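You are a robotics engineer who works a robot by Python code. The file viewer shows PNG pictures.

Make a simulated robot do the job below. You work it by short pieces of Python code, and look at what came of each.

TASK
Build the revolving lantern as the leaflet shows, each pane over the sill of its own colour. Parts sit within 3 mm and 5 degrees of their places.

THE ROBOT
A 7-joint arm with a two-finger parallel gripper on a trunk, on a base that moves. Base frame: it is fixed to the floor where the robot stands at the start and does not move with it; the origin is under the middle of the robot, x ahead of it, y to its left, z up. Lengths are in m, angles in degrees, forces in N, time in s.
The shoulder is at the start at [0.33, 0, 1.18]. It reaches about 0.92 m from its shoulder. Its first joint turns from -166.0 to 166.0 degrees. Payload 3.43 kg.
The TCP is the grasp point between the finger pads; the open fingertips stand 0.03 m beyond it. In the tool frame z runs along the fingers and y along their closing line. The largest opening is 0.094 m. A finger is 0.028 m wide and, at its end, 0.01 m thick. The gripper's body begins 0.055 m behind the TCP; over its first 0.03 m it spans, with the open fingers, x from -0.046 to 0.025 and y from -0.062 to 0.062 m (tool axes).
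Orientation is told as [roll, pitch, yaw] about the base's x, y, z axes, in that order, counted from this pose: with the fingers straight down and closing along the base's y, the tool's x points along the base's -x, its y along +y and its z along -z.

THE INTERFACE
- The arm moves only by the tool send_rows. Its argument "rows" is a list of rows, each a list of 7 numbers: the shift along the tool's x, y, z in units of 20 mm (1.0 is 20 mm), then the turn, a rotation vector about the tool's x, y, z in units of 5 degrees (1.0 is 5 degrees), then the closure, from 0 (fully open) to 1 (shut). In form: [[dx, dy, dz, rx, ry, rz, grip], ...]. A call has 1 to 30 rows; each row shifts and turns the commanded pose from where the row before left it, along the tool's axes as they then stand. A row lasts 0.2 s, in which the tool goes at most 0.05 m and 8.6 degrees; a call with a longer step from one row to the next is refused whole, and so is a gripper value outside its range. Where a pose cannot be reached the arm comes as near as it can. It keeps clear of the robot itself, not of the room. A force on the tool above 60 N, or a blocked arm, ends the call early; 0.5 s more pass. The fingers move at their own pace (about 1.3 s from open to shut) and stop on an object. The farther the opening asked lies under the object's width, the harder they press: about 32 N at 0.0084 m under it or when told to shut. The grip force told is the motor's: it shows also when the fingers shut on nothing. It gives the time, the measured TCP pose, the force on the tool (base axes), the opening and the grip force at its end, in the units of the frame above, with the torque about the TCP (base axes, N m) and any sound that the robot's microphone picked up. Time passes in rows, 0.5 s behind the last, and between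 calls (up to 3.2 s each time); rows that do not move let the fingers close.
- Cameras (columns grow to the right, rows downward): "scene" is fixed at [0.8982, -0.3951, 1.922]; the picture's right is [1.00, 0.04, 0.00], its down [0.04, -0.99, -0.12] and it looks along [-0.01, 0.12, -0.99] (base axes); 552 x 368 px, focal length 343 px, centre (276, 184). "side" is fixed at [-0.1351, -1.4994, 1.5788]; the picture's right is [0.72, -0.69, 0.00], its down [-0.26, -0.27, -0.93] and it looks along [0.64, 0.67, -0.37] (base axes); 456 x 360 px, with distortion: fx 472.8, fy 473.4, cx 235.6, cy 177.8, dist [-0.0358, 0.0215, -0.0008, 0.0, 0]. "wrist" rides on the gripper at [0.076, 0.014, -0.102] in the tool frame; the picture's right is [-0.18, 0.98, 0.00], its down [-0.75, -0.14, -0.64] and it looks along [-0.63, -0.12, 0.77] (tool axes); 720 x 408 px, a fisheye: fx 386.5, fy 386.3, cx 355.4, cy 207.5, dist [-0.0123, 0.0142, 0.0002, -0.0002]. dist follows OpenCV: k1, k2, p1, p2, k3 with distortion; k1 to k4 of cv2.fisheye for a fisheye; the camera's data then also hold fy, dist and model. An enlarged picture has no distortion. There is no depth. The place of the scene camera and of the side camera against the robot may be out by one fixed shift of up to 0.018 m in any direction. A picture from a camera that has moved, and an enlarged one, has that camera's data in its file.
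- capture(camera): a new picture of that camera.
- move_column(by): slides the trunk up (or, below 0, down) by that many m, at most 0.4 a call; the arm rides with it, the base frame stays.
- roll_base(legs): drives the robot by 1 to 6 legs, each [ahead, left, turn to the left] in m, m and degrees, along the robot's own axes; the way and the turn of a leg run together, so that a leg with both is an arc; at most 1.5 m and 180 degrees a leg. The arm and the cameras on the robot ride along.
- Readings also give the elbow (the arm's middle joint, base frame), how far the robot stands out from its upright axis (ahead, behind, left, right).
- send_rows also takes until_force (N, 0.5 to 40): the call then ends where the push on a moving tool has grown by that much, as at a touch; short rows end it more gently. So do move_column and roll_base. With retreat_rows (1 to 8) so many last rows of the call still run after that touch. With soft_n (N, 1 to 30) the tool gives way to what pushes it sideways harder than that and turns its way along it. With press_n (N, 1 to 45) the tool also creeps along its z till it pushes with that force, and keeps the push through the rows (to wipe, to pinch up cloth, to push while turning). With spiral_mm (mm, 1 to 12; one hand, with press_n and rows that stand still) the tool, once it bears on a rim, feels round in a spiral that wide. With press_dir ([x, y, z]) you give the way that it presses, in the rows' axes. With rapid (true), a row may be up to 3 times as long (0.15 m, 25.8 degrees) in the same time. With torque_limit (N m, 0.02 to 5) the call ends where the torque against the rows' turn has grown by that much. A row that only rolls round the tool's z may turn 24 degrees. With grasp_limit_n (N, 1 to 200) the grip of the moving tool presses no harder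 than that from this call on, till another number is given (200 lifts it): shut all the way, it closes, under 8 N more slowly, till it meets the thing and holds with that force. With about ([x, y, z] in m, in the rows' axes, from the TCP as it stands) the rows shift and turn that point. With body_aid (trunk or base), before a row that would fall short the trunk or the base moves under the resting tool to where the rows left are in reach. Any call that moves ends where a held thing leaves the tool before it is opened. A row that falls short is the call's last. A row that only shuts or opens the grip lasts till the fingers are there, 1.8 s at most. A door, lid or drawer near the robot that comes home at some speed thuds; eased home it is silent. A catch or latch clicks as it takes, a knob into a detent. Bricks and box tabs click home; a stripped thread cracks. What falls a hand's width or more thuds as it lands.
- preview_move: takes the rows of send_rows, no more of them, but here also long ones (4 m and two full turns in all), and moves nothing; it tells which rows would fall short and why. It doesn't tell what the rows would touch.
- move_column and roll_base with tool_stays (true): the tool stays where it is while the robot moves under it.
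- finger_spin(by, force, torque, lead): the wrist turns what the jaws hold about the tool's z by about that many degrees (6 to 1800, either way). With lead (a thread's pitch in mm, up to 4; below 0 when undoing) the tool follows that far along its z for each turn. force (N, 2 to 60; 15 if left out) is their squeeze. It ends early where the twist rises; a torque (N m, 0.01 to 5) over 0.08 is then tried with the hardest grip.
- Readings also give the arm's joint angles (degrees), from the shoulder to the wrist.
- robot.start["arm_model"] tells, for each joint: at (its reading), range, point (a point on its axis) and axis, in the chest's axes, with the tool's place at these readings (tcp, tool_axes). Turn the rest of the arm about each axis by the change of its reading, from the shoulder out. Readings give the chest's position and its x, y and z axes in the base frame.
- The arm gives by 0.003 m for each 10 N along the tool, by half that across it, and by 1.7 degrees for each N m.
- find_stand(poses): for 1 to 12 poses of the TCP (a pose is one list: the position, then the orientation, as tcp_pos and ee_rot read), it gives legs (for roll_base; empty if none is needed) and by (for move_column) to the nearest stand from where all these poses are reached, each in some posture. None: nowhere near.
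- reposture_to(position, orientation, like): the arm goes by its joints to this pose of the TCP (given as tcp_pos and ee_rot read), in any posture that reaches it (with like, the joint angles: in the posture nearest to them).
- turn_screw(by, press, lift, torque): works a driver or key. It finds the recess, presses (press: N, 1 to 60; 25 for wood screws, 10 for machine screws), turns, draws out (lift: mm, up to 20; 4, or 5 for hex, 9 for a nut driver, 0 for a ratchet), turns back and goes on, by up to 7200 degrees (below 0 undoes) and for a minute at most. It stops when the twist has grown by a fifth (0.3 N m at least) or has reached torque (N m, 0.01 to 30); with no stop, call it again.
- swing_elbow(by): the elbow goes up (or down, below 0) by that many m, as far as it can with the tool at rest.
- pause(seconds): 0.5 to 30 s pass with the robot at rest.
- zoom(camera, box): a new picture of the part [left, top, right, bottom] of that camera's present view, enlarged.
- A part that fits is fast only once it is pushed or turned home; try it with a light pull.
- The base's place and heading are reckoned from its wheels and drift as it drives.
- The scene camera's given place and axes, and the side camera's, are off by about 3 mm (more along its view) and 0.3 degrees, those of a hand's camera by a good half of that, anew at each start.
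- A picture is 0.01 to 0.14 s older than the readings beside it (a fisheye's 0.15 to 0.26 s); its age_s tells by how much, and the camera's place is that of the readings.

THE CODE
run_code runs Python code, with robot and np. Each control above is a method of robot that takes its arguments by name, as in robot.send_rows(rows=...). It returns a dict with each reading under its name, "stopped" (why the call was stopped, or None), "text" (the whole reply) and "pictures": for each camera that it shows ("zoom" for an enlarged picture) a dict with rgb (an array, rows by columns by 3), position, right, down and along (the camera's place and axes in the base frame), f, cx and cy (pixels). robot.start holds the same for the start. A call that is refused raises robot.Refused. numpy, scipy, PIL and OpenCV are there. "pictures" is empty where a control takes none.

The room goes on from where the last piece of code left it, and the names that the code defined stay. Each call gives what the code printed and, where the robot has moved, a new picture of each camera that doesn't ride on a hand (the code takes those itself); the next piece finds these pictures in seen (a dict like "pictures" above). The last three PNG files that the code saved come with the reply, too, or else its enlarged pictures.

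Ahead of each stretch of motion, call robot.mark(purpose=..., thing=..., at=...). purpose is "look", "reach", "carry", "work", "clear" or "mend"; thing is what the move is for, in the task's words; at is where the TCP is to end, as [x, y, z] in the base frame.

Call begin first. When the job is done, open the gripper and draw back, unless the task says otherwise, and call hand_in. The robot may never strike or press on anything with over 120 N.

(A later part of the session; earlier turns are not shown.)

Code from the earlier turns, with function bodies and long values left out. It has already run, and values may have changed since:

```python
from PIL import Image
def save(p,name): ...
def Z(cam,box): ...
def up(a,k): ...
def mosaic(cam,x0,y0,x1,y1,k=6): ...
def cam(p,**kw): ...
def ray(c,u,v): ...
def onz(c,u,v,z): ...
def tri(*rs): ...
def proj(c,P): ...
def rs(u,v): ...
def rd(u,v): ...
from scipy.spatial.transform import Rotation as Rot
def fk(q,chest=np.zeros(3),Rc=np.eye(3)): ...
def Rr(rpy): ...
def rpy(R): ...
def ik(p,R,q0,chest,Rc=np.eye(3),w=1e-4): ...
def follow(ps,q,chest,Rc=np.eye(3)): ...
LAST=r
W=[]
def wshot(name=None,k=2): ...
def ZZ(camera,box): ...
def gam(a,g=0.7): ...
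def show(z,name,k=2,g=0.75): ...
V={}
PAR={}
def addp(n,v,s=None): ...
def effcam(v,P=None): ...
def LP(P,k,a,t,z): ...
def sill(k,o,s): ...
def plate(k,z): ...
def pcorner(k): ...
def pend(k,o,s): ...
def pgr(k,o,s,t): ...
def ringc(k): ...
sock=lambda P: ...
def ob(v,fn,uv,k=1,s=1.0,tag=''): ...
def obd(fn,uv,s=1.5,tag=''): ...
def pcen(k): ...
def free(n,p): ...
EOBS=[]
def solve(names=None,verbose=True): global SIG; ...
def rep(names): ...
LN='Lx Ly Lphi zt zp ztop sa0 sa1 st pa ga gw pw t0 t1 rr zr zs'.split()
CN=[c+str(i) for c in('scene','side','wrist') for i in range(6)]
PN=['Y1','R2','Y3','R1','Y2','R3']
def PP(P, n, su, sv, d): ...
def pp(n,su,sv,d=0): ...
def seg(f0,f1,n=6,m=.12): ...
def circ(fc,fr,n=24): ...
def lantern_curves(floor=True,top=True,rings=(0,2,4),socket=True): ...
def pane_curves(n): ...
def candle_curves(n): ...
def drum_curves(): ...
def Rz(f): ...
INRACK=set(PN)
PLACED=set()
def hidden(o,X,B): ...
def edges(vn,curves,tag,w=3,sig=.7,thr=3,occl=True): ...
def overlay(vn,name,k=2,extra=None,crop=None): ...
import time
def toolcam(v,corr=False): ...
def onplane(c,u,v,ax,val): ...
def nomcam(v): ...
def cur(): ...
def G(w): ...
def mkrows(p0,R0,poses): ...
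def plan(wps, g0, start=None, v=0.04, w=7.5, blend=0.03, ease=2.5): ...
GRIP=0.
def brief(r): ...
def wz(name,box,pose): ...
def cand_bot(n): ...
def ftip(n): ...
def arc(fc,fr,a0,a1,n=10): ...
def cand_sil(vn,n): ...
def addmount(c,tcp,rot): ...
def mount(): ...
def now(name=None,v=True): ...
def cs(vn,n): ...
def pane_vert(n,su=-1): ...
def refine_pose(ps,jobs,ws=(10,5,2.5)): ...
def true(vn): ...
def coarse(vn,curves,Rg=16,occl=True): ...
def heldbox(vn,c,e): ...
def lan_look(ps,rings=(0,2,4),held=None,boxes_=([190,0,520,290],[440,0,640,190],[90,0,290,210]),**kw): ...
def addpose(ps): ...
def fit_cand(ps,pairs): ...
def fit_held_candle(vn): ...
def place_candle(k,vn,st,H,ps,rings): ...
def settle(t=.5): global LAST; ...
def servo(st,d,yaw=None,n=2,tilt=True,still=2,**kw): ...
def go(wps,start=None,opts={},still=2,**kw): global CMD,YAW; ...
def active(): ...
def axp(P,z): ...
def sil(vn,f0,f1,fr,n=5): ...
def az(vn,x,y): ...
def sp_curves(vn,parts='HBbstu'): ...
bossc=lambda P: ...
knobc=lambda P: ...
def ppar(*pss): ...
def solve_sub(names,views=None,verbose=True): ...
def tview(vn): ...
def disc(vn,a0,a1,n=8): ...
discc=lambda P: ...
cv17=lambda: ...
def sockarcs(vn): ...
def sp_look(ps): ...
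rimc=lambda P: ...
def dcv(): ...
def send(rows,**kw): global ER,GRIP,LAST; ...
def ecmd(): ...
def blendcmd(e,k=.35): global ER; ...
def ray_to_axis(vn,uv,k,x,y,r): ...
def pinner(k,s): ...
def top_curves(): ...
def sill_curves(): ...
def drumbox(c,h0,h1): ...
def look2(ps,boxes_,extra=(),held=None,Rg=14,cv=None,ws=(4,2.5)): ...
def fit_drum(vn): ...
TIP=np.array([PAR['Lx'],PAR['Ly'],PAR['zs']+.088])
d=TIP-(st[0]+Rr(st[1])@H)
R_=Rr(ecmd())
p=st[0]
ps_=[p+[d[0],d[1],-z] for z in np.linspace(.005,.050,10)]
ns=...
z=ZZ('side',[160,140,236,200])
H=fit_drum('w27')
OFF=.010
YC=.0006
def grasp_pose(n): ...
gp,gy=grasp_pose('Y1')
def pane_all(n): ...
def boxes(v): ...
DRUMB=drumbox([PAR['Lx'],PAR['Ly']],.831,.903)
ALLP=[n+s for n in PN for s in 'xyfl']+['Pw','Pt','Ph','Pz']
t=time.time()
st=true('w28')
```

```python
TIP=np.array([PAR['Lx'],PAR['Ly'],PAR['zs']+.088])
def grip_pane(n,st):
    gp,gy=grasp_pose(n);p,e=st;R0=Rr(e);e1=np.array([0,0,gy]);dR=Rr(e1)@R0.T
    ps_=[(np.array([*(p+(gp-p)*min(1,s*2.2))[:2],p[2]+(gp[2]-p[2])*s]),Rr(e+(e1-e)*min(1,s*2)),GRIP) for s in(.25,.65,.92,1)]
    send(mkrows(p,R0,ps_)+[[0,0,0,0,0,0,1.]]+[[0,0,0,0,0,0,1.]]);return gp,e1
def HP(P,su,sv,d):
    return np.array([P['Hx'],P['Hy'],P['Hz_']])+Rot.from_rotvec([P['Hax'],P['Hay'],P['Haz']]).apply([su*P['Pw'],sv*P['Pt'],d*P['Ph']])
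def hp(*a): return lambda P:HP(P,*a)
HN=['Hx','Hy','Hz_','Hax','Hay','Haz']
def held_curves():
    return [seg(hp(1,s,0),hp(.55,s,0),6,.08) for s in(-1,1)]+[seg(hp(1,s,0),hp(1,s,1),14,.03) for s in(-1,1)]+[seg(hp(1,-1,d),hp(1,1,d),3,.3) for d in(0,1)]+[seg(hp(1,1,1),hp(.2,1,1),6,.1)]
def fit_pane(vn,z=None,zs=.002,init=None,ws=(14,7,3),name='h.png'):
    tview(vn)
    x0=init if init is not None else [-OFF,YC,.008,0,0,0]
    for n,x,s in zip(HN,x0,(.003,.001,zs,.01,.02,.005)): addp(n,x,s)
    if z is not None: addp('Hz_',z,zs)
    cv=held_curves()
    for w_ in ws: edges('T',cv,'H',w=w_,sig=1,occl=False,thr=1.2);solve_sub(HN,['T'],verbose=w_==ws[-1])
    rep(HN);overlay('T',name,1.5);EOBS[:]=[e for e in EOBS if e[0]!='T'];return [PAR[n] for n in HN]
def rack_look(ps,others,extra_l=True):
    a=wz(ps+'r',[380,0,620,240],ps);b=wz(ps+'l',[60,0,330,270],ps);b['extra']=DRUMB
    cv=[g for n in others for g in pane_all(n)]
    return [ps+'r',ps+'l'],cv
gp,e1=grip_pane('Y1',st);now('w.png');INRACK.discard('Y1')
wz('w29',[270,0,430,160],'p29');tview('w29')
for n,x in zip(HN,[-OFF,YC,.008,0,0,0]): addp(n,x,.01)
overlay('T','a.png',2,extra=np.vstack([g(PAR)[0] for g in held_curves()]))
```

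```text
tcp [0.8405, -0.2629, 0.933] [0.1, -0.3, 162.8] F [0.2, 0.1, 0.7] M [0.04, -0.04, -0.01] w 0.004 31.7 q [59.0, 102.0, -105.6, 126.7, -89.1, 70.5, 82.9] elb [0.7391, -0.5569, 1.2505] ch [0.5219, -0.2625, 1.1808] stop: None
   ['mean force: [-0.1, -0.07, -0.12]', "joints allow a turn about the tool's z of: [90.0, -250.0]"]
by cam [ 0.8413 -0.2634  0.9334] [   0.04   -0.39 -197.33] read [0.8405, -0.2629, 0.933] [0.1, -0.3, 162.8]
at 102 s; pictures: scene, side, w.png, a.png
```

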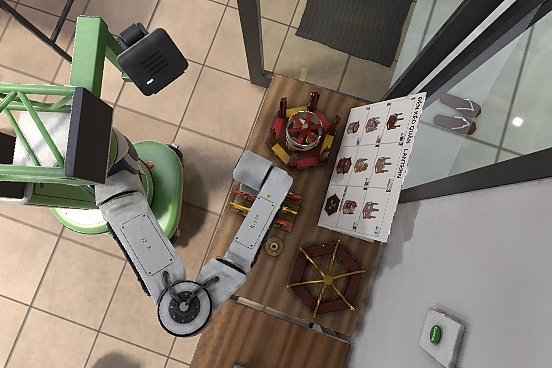

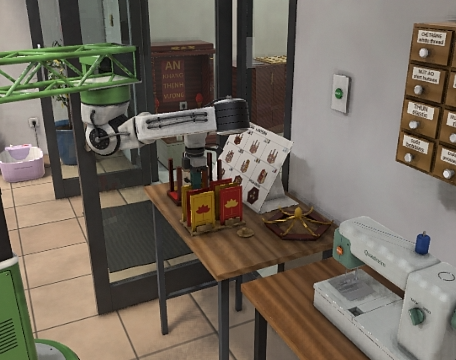

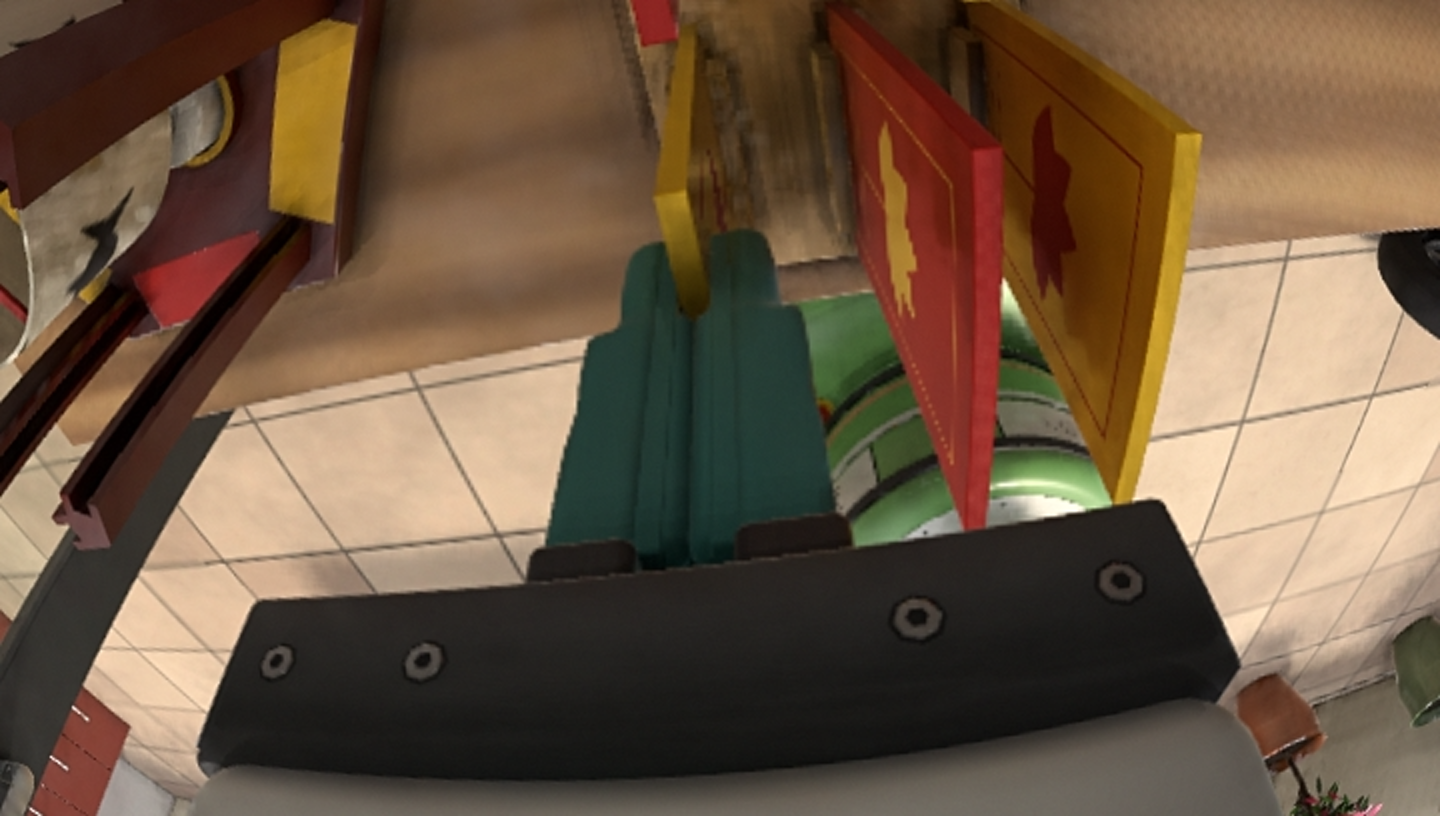

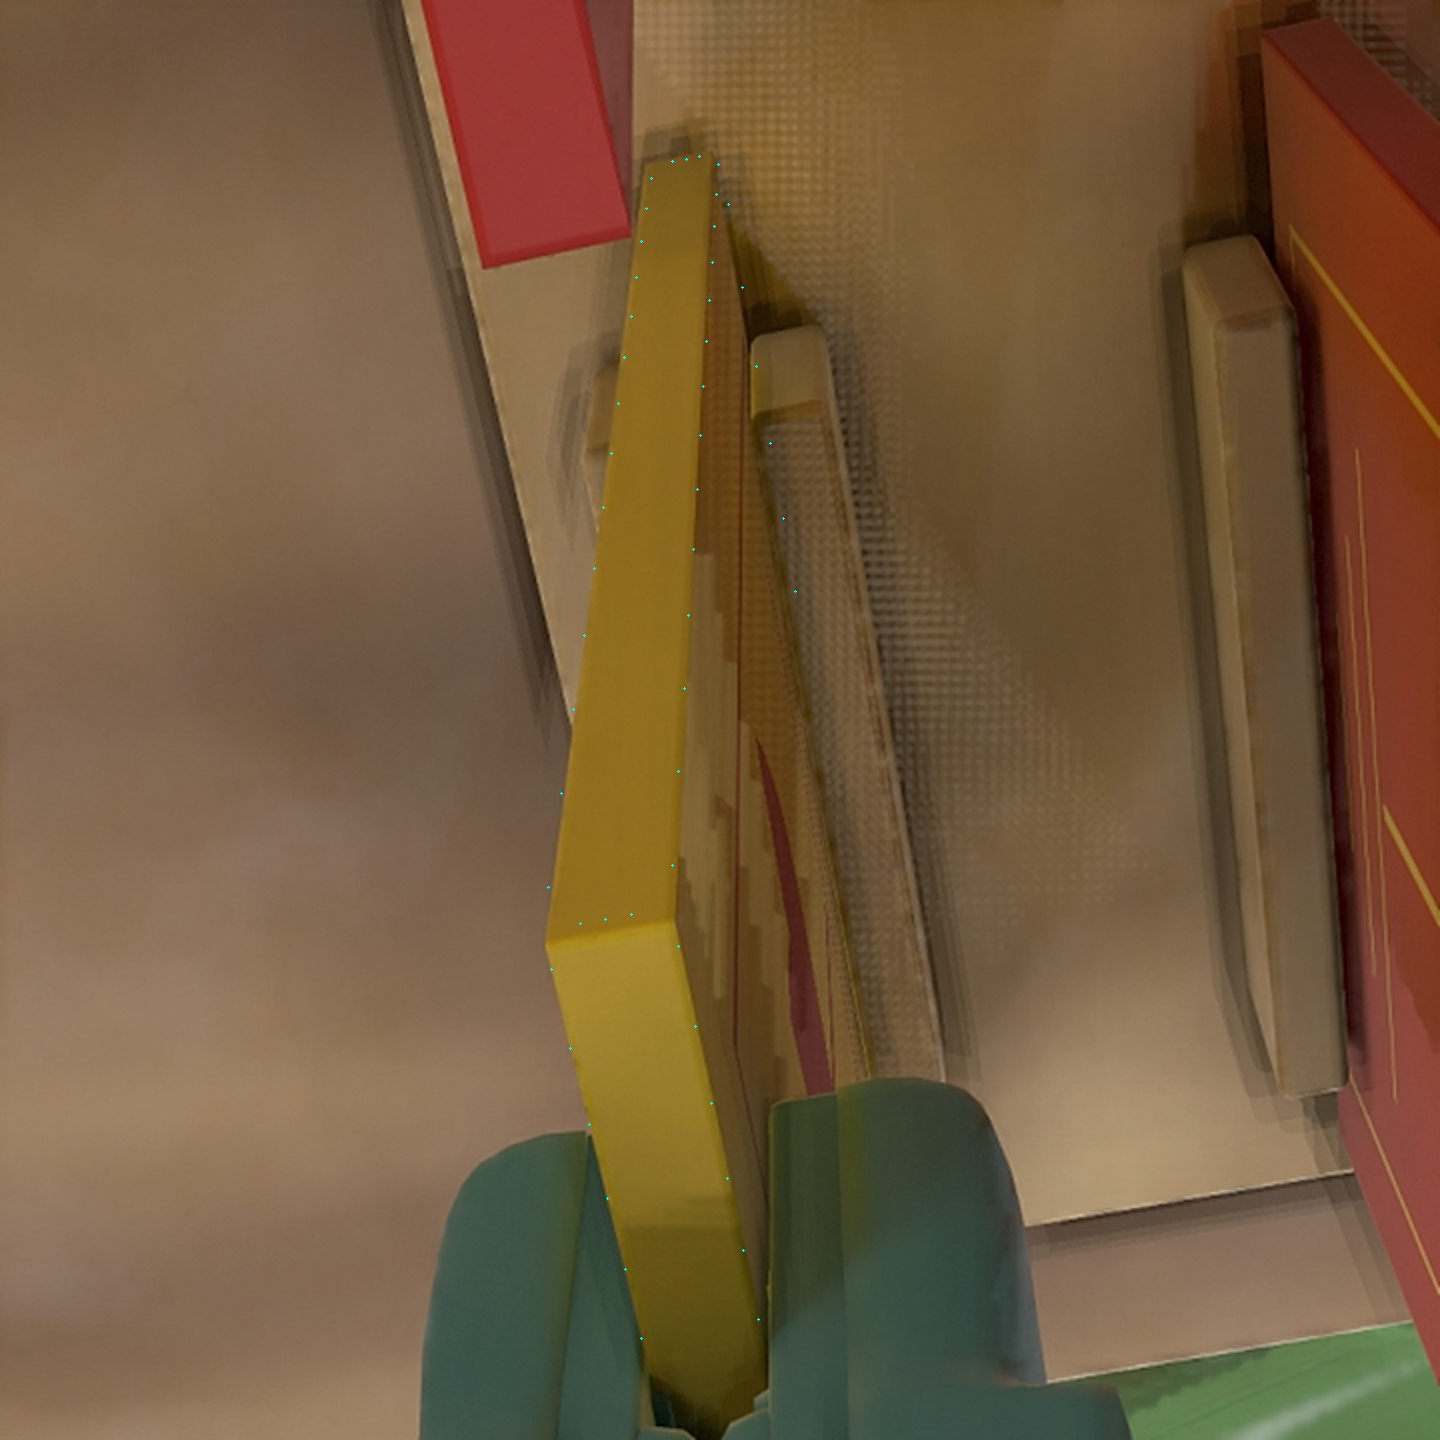

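```python
def rack_pose(ps,others):
    vs_,cv=rack_look(ps,others)
    cv2_=cv+top_curves()+sill_curves()
    coarse(vs_[0],cv2_,Rg=12)
    refine_pose(ps,[(v,cv2_,'X',dict(sig=1)) for v in vs_],ws=(4,2.5));return true(vs_[0])
def side_target(k,yaw,h,zb):
    # tool pose that puts the held pane upright in side k's grooves, its lower edge at height zb
    P=dict(PAR);P.update(zip(HN,h));f=np.degrees(PAR['Lphi'])+60*k-90;f+=180*round((yaw-f)/180)
    R=Rr([0,0,f])@Rot.from_rotvec(h[3:]).as_matrix().T
    e=rpy(R);e[2]+=360*round((f-e[2])/360)
    return LP(PAR,k,PAR['ga'],0,zb)-R@HP(P,0,0,1),e
st=rack_pose('p29',['R2','Y3']);print(st);blendcmd(st[1])
zH=st[0][2]-PAR['Pz'];print('z in hand',zH)
h=fit_pane('w29',z=zH,zs=.0003)
overlay('p29r','b.png',1.2)
tp,te=side_target(2,-166.7,h,PAR['ztop']+.012);print(tp,te)
rows,S=plan([(st[0][0],st[0][1],1.115,ecmd(),1),(tp[0],tp[1],1.12,te,1),(*tp,te,1)],1,(st[0],ecmd()),blend=[.025,.02],ease=3);print(S)
print(robot.preview_move(rows=rows)['text'])
```

```text
coarse (3, -1) 60
rms 0.5113932468534849
p29 [-0.0008  0.0004  0.0002  0.0007  0.0023 -0.0001]
(array([ 0.8412, -0.2628,  0.9335]), array([   0.1414,   -0.3673, -197.2391]))
   off commanded [-0.01  0.29  0.  ]
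z in hand 0.008079826021661796
rms 0.42133878332259
{'Hx': ((-0.0104), (0.0001)), 'Hy': ((0.0006), (0.0001)), 'Hz_': ((0.0078), (0.0003)), 'Hax': ((0.0041), (0.0004)), 'Hay': ((0.0055), (0.0007)), 'Haz': ((0.0026), (0.0021))}
[0.9686 0.0004 1.093 ] [   0.2365   -0.3143 -166.5413]
[[   0.8412   -0.2628    0.9462    0.0817   -0.1876 -197.2398    1.    ]
 [   0.8412   -0.2628    0.9716    0.0817   -0.1876 -197.2398    1.    ]
 [   0.8412   -0.2628    1.0098    0.0817   -0.1876 -197.2398    1.    ]
 [   0.8412   -0.2628    1.048     0.0817   -0.1876 -197.2398    1.    ]
 [   0.8412   -0.2628    1.0862    0.0817   -0.1876 -197.2398    1.    ]
 [   0.8494   -0.246     1.1148    0.0916   -0.1956 -195.2801    1.    ]
 [   0.866    -0.2116    1.116     0.1118   -0.2122 -191.2745    1.    ]
 [   0.8826   -0.1773    1.1166    0.132    -0.2287 -187.2657    1.    ]
 [   0.8993   -0.1429    1.1173    0.1522   -0.2453 -183.2569    1.    ]
 [   0.9159   -0.1085    1.1179    0.1724   -0.2618 -179.248     1.    ]
 [   0.9325   -0.0742    1.1186    0.1926   -0.2784 -175.2392    1.    ]
 [   0.9492   -0.0398    1.1192    0.2128   -0.2949 -171.2304    1.    ]
 [   0.9634   -0.0104    1.1191    0.2301   -0.3091 -167.7976    1.    ]
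 [   0.9686    0.0004    1.1039    0.2365   -0.3143 -166.5413    1.    ]
 [   0.9686    0.0004    1.093     0.2365   -0.3143 -166.5413    1.    ]]
every row is in reach
at 102 s; pictures: scene, side, h.png, b.png
```

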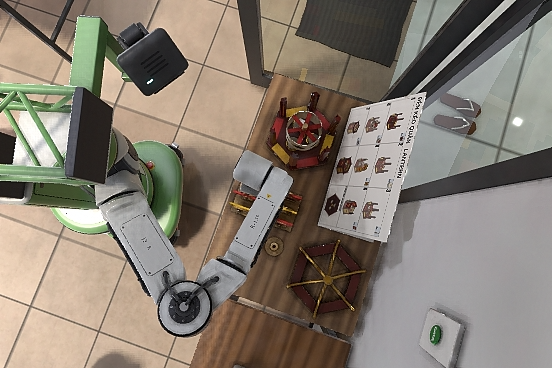

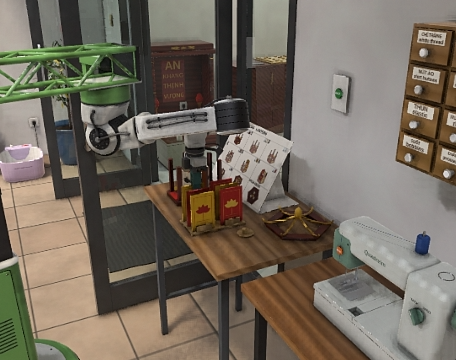

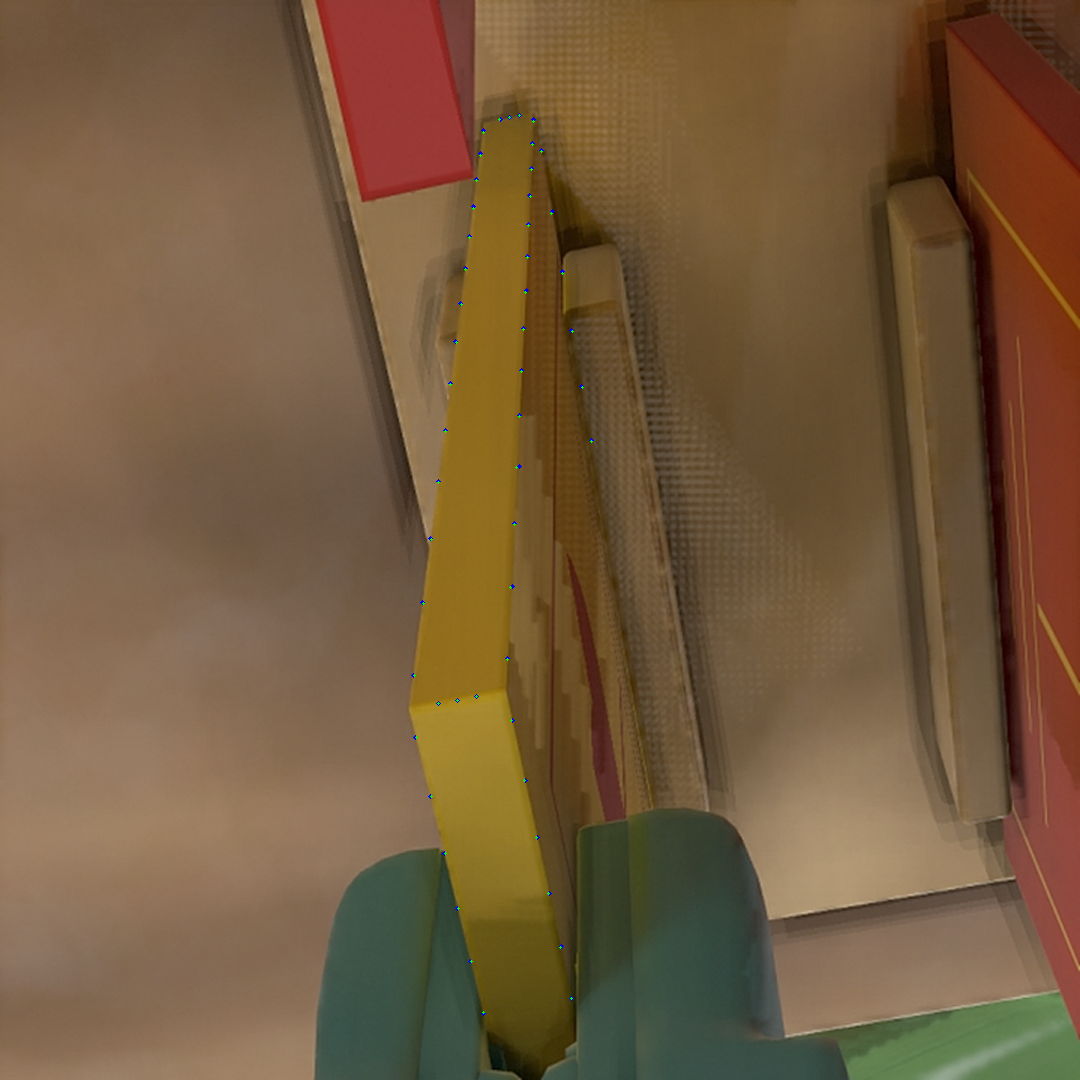

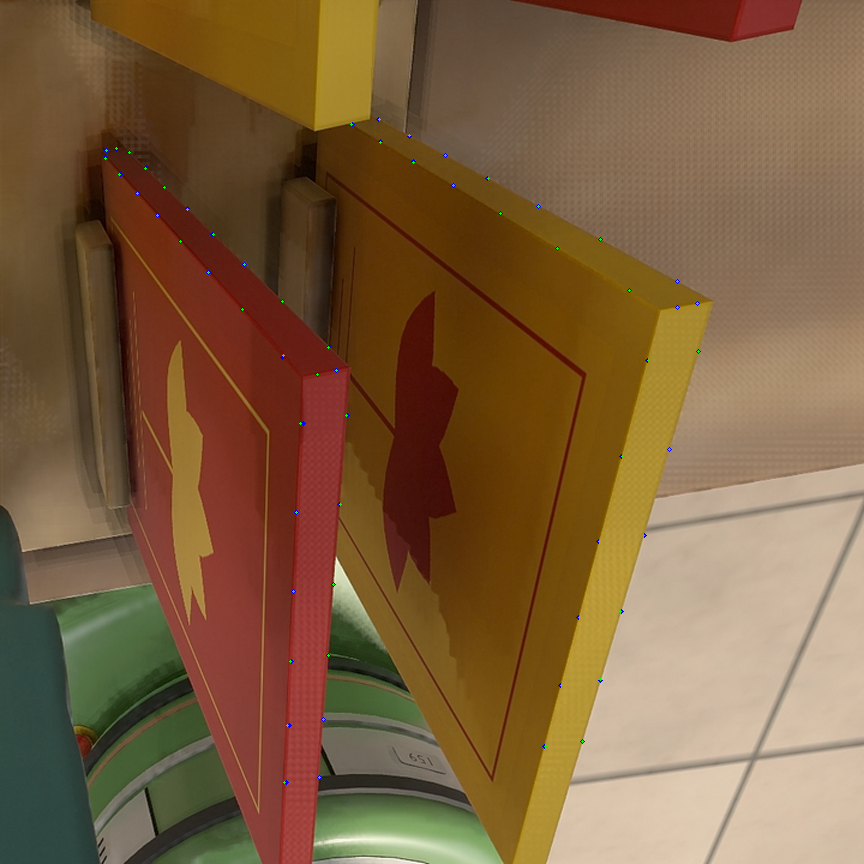

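```python
robot.mark(purpose='carry',thing='yellow pane',at=[tp[0],tp[1],.942])
go([(st[0][0],st[0][1],1.115,ecmd(),1),(tp[0],tp[1],1.12,te,1),(*tp,te,1)],start=(st[0],ecmd()),blend=[.025,.02],ease=3)
now('w.png')
wz('w30',[270,0,430,160],'p30');h=fit_pane('w30',z=h[2],zs=.0002,init=h,ws=(7,3))
wz('w30b',[230,0,560,330],'p30');overlay('w30b','a.png',2,extra=np.vstack([g(PAR)[0] for g in top_curves()+sill_curves()]))
```

```text
tcp [0.9695, -0.0013, 1.0914] [0.1, -0.4, -166.4] F [-0.7, -0.2, -0.1] M [-0.01, -0.02, -0.03] w 0.004 31.8 q [14.6, 106.3, -91.8, 83.3, -73.3, 90.5, 54.7] elb [0.8759, -0.3132, 1.284] ch [0.522, -0.2627, 1.1813] stop: None
   ['mean force: [0.26, 0.27, -0.23]', "joints allow a turn about the tool's z of: [120.0, -230.0]"]
   aim [   0.9686    0.0004    1.093     0.2365   -0.3143 -166.5413] 17 rows
by cam [ 0.9701 -0.0008  1.0934] [   0.11   -0.45 -166.39] read [0.9695, -0.0013, 1.0914] [0.1, -0.4, -166.4]
rms 0.525820832547072
{'Hx': ((-0.0103), (0.0001)), 'Hy': ((0.0006), (0.0001)), 'Hz_': ((0.0077), (0.0002)), 'Hax': ((-0.0001), (0.0004)), 'Hay': ((0.0051), (0.0007)), 'Haz': ((0.0019), (0.0021))}
at 106 s; pictures: scene, side, w.png, h.png, a.png
```

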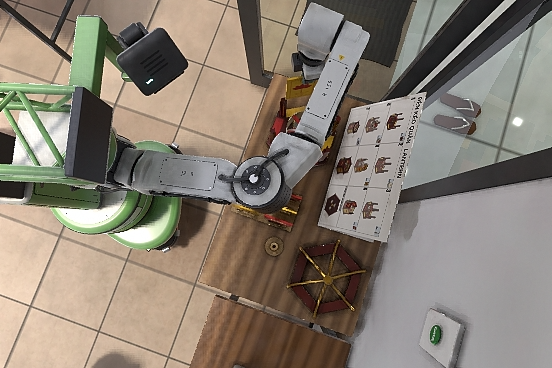

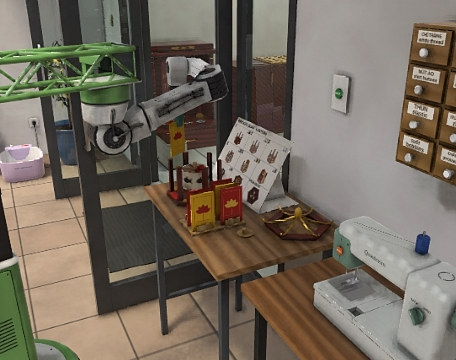

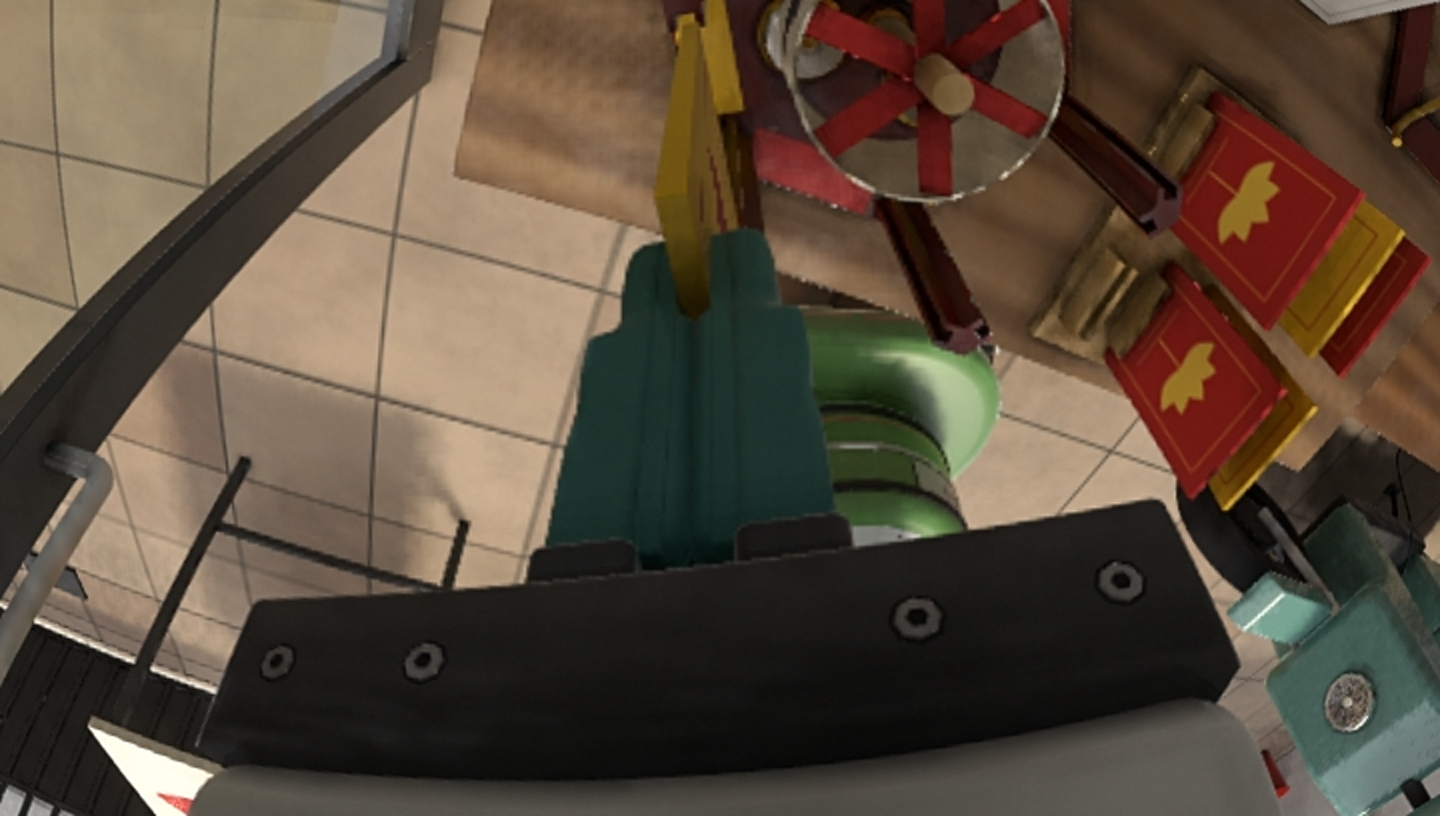

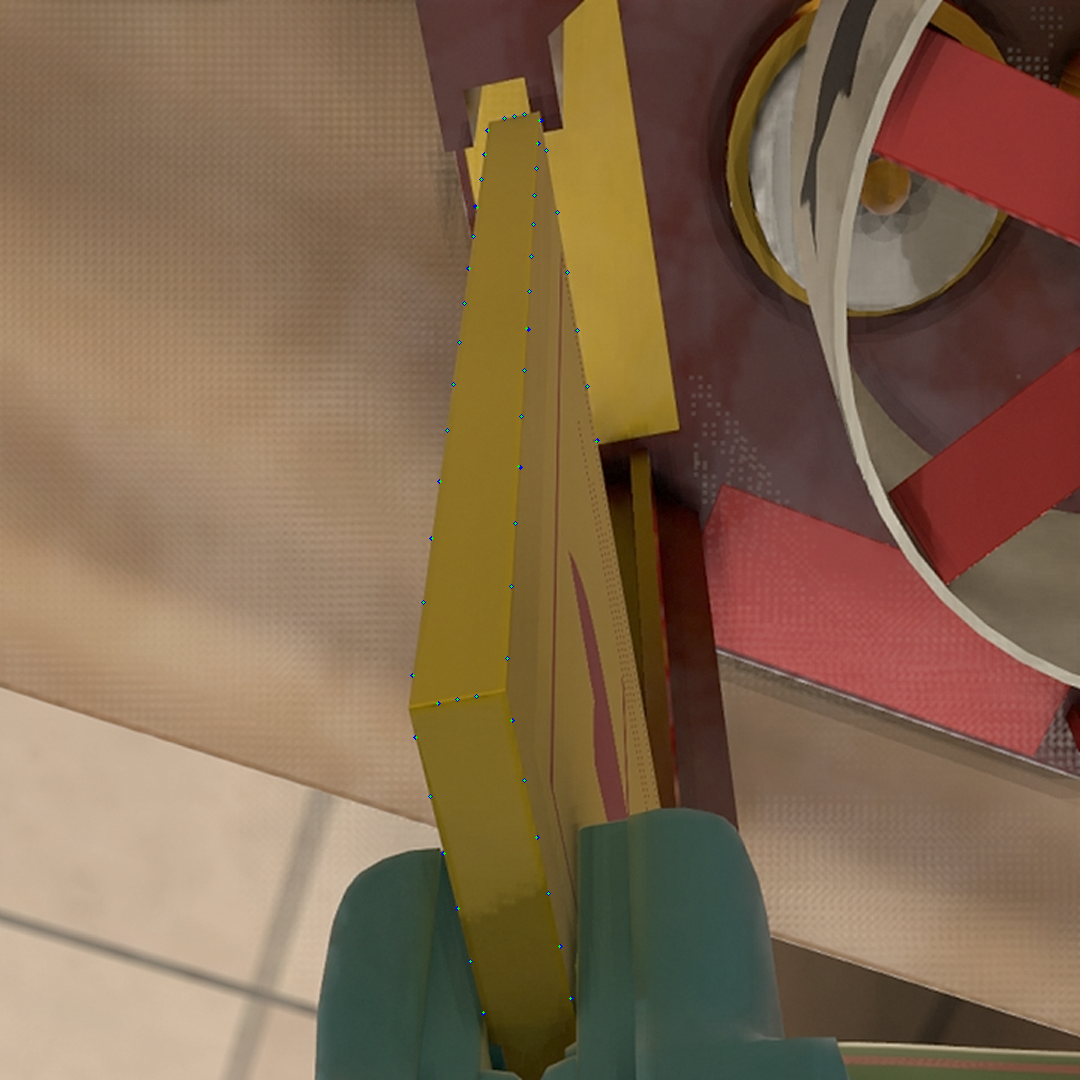

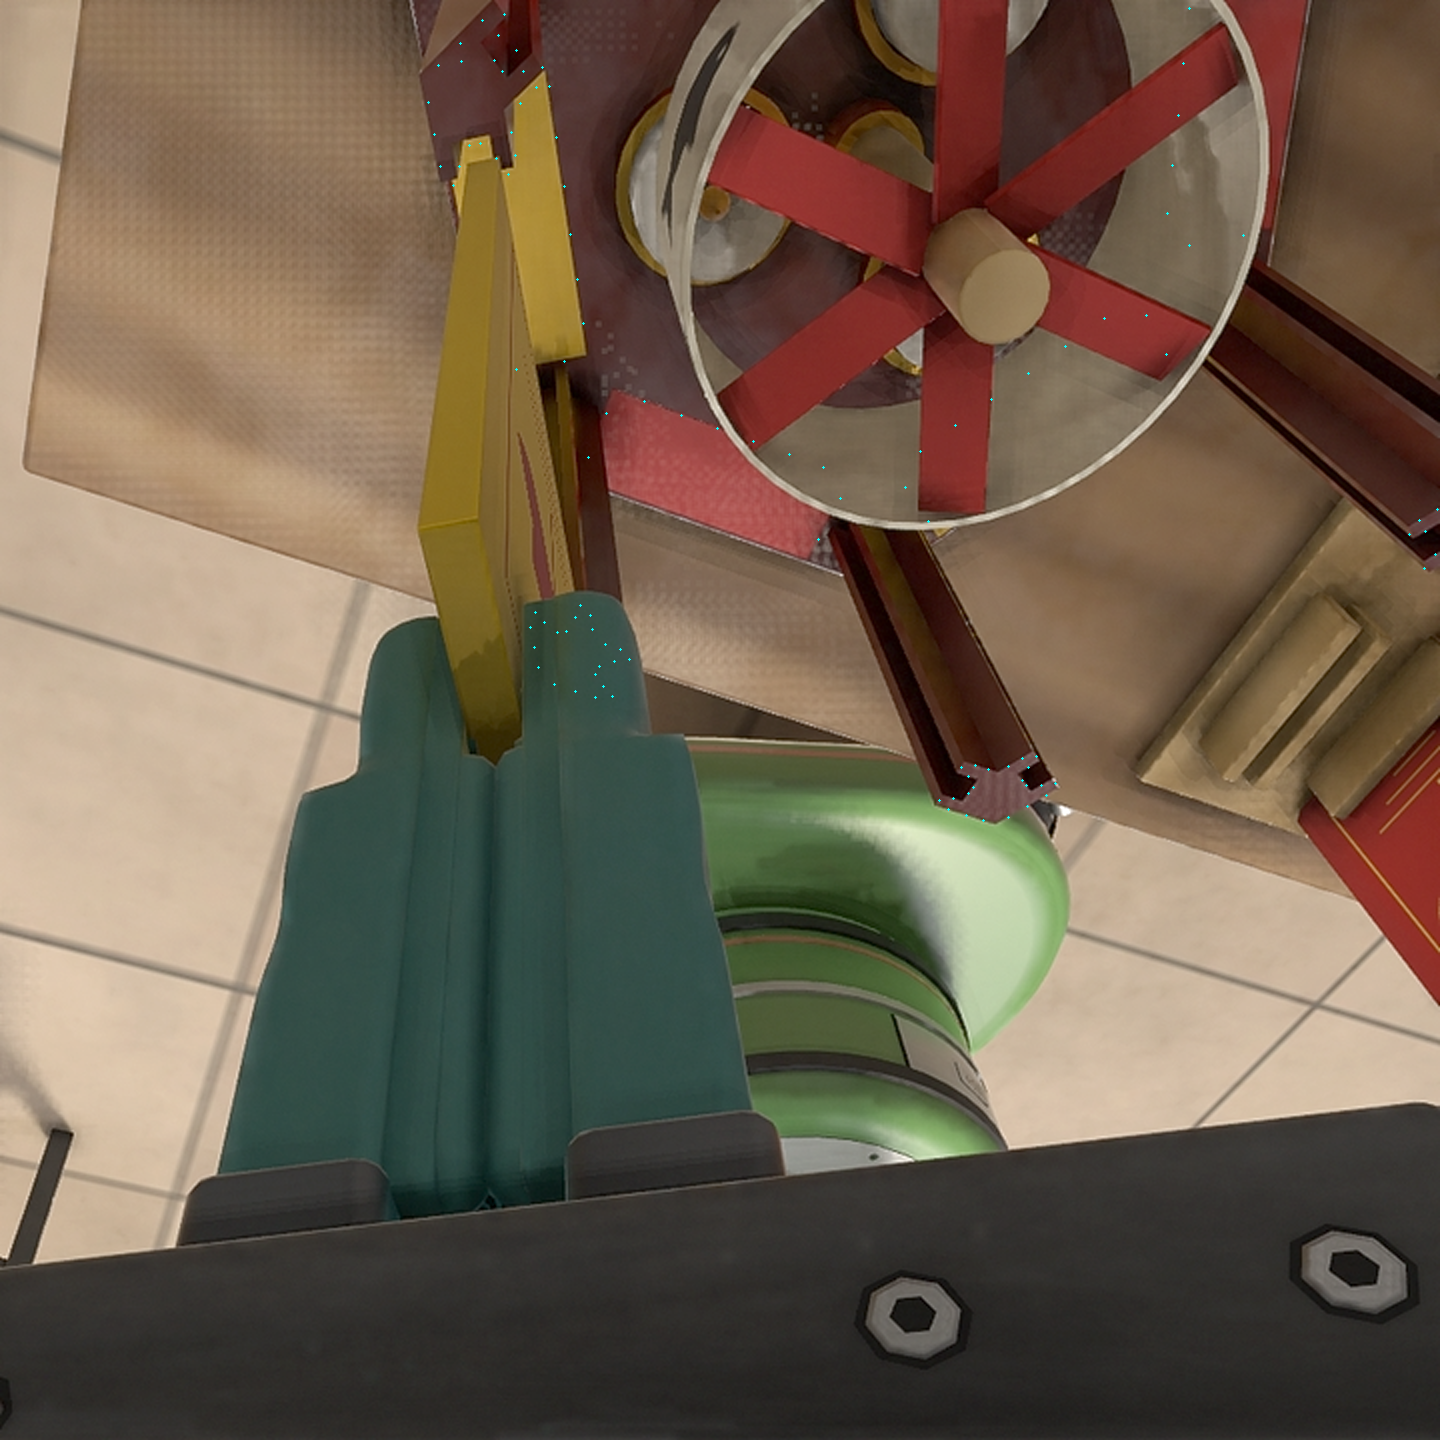

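```python
def pane_look(ps,k,h,first=None,zoomsz=120):
    now(v=False);fc=W[-1]['cam'];names=[]
    bx=[[270,0,430,160]]
    for j in range(6):
        u,v=proj(fc,pcen(j)(PAR))[0]
        if 15<u<705 and 8<v<290 and not(270<u<430):
            x0=int(np.clip(u-zoomsz/2,0,720-zoomsz));y0=int(np.clip(v-zoomsz*.7,0,408-zoomsz));bx.append([x0,y0,x0+zoomsz,y0+zoomsz])
    for i,b in enumerate(bx):
        n=f'{ps}v{i}';wz(n,b,ps);names.append(n);V[n]['extra']=list(DRUMB)
        if h is not None: heldbox(n,[h[0],h[1],h[2]+.067],[.0455,.0045,.068])
    cv=top_curves()+sill_curves()
    coarse(names[1] if len(names)>1 else names[0],cv,Rg=20)
    refine_pose(ps,[(v,cv,'L',dict(sig=1)) for v in names],ws=(8,4,2.5))
    st=true(names[0]);ims=[]
    for n in names: overlay(n,'tmp.png',1);ims.append(np.array(Image.open('tmp.png')))
    while len(ims)%2: ims.append(0*ims[0])
    import os;os.remove('tmp.png')
    Image.fromarray(np.vstack([np.hstack(ims[i:i+2]) for i in range(0,min(4,len(ims)),2)])).save('a.png')
    if h is not None: report(st,k,h)
    return st,names
def report(st,k,h):
    P=dict(PAR);P.update(zip(HN,h));Rk=Rz(PAR['Lphi']+k*np.pi/3);c=LP(PAR,k,PAR['ga'],0,PAR['ztop'])
    out=[]
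    for su,d in((1,1),(-1,1),(0,0)):
        q=Rk.T@(st[0]+Rr(st[1])@HP(P,su,0,d)-c)
        if su: q[1]-=np.sign(q[1])*PAR['Pw']
        out.append((q*1000).round(2))
    print('pose',st[0],st[1].round(2),'\n  mm (out, along, up): near',out[0],'far',out[1],'top',out[2]);return out
st,ns=pane_look('p31',2,h);blendcmd(st[1])
```

```text
coarse (0, -1) 23
rms 0.47115083835023314
p31 [0.0006 0.     0.0017 0.0003 0.0003 0.    ]
pose [ 0.969  -0.0015  1.092 ] [   0.12   -0.43 -166.38] 
  mm (out, along, up): near [-2.13  0.33 11.11] far [-2.44  0.33 11.32] top [ -1.99   0.01 145.12]
   off commanded [0.09 0.14 0.16]
at 106 s; pictures: a.png
```

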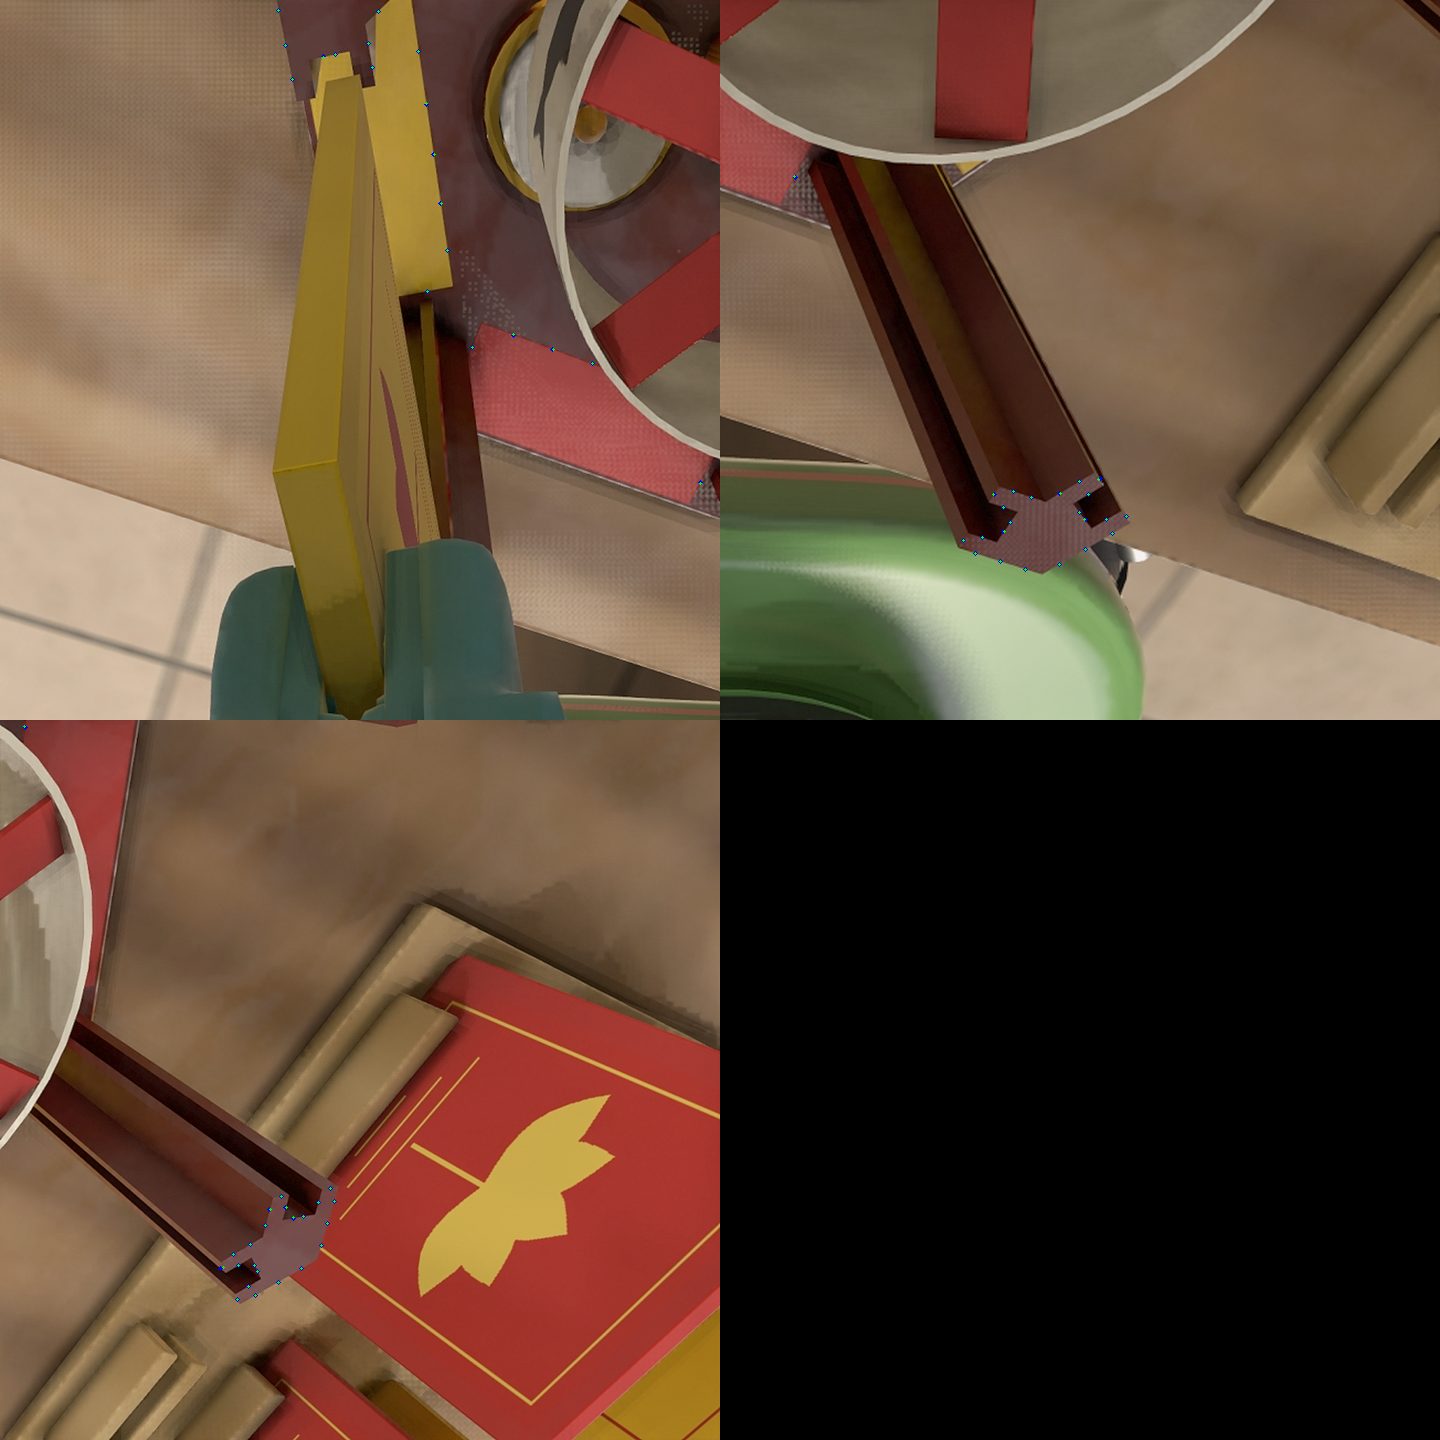

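```python
def correct(st,k,h,gap,rot=True,gain=1.,n=3):
    P=dict(PAR);P.update(zip(HN,h));p,e=st;R0=Rr(e);B=p+R0@HP(P,0,0,1)
    tp,te=side_target(k,e[2],h,PAR['ztop']+gap);dv=Rot.from_matrix(Rr(te)@R0.T).as_rotvec()
    thr=np.radians([.2,.2,.15])
    if not rot: dv*=0
    else:
        if np.hypot(*dv[:2])<thr[0]: dv[:2]=0
        if abs(dv[2])<thr[2]: dv[2]=0
    R1=Rot.from_rotvec(dv).as_matrix()@R0;T=LP(PAR,k,PAR['ga'],0,PAR['ztop']+gap);d=T-B;d[:2]*=gain
    p1=B+d-R1@HP(P,0,0,1);print('shift mm',(d*1000).round(2),'turn',np.degrees(dv).round(2))
    ps_=[(p+(p1-p)*s,Rot.from_rotvec(dv*s).as_matrix()@R0,GRIP) for s in np.linspace(0,1,n+1)[1:]]
    send(mkrows(p,R0,ps_)+[[0,0,0,0,0,0,GRIP]]*2)
correct(st,2,h,.004,gain=.9);st,ns=pane_look('p32',2,h)
```

```text
shift mm [-0.18  2.07 -7.21] turn [ 0.    0.   -0.21]
tcp [0.9698, 0.0011, 1.0852] [0.2, -0.5, -166.7] F [0.2, 0.3, -0.4] M [0.0, -0.01, -0.01] w 0.004 32.4 q [14.2, 105.9, -92.3, 83.3, -73.7, 90.0, 55.6] elb [0.8766, -0.3159, 1.2846] ch [0.522, -0.2627, 1.1813] stop: None
   ['mean force: [0.26, 0.04, -0.22]', "joints allow a turn about the tool's z of: [120.0, -230.0]"]
coarse (10, -3) 23
rms 0.49191058287321554
p32 [-0.0012  0.0009 -0.0006  0.0015 -0.0018  0.001 ]
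pose [0.9689 0.0012 1.0857] [   0.13   -0.41 -166.92] 
  mm (out, along, up): near [ 0.26 -0.21  4.8 ] far [ 0.78 -0.21  4.97] top [  0.83  -0.49 138.79]
at 107 s; pictures: scene, side, a.png
```

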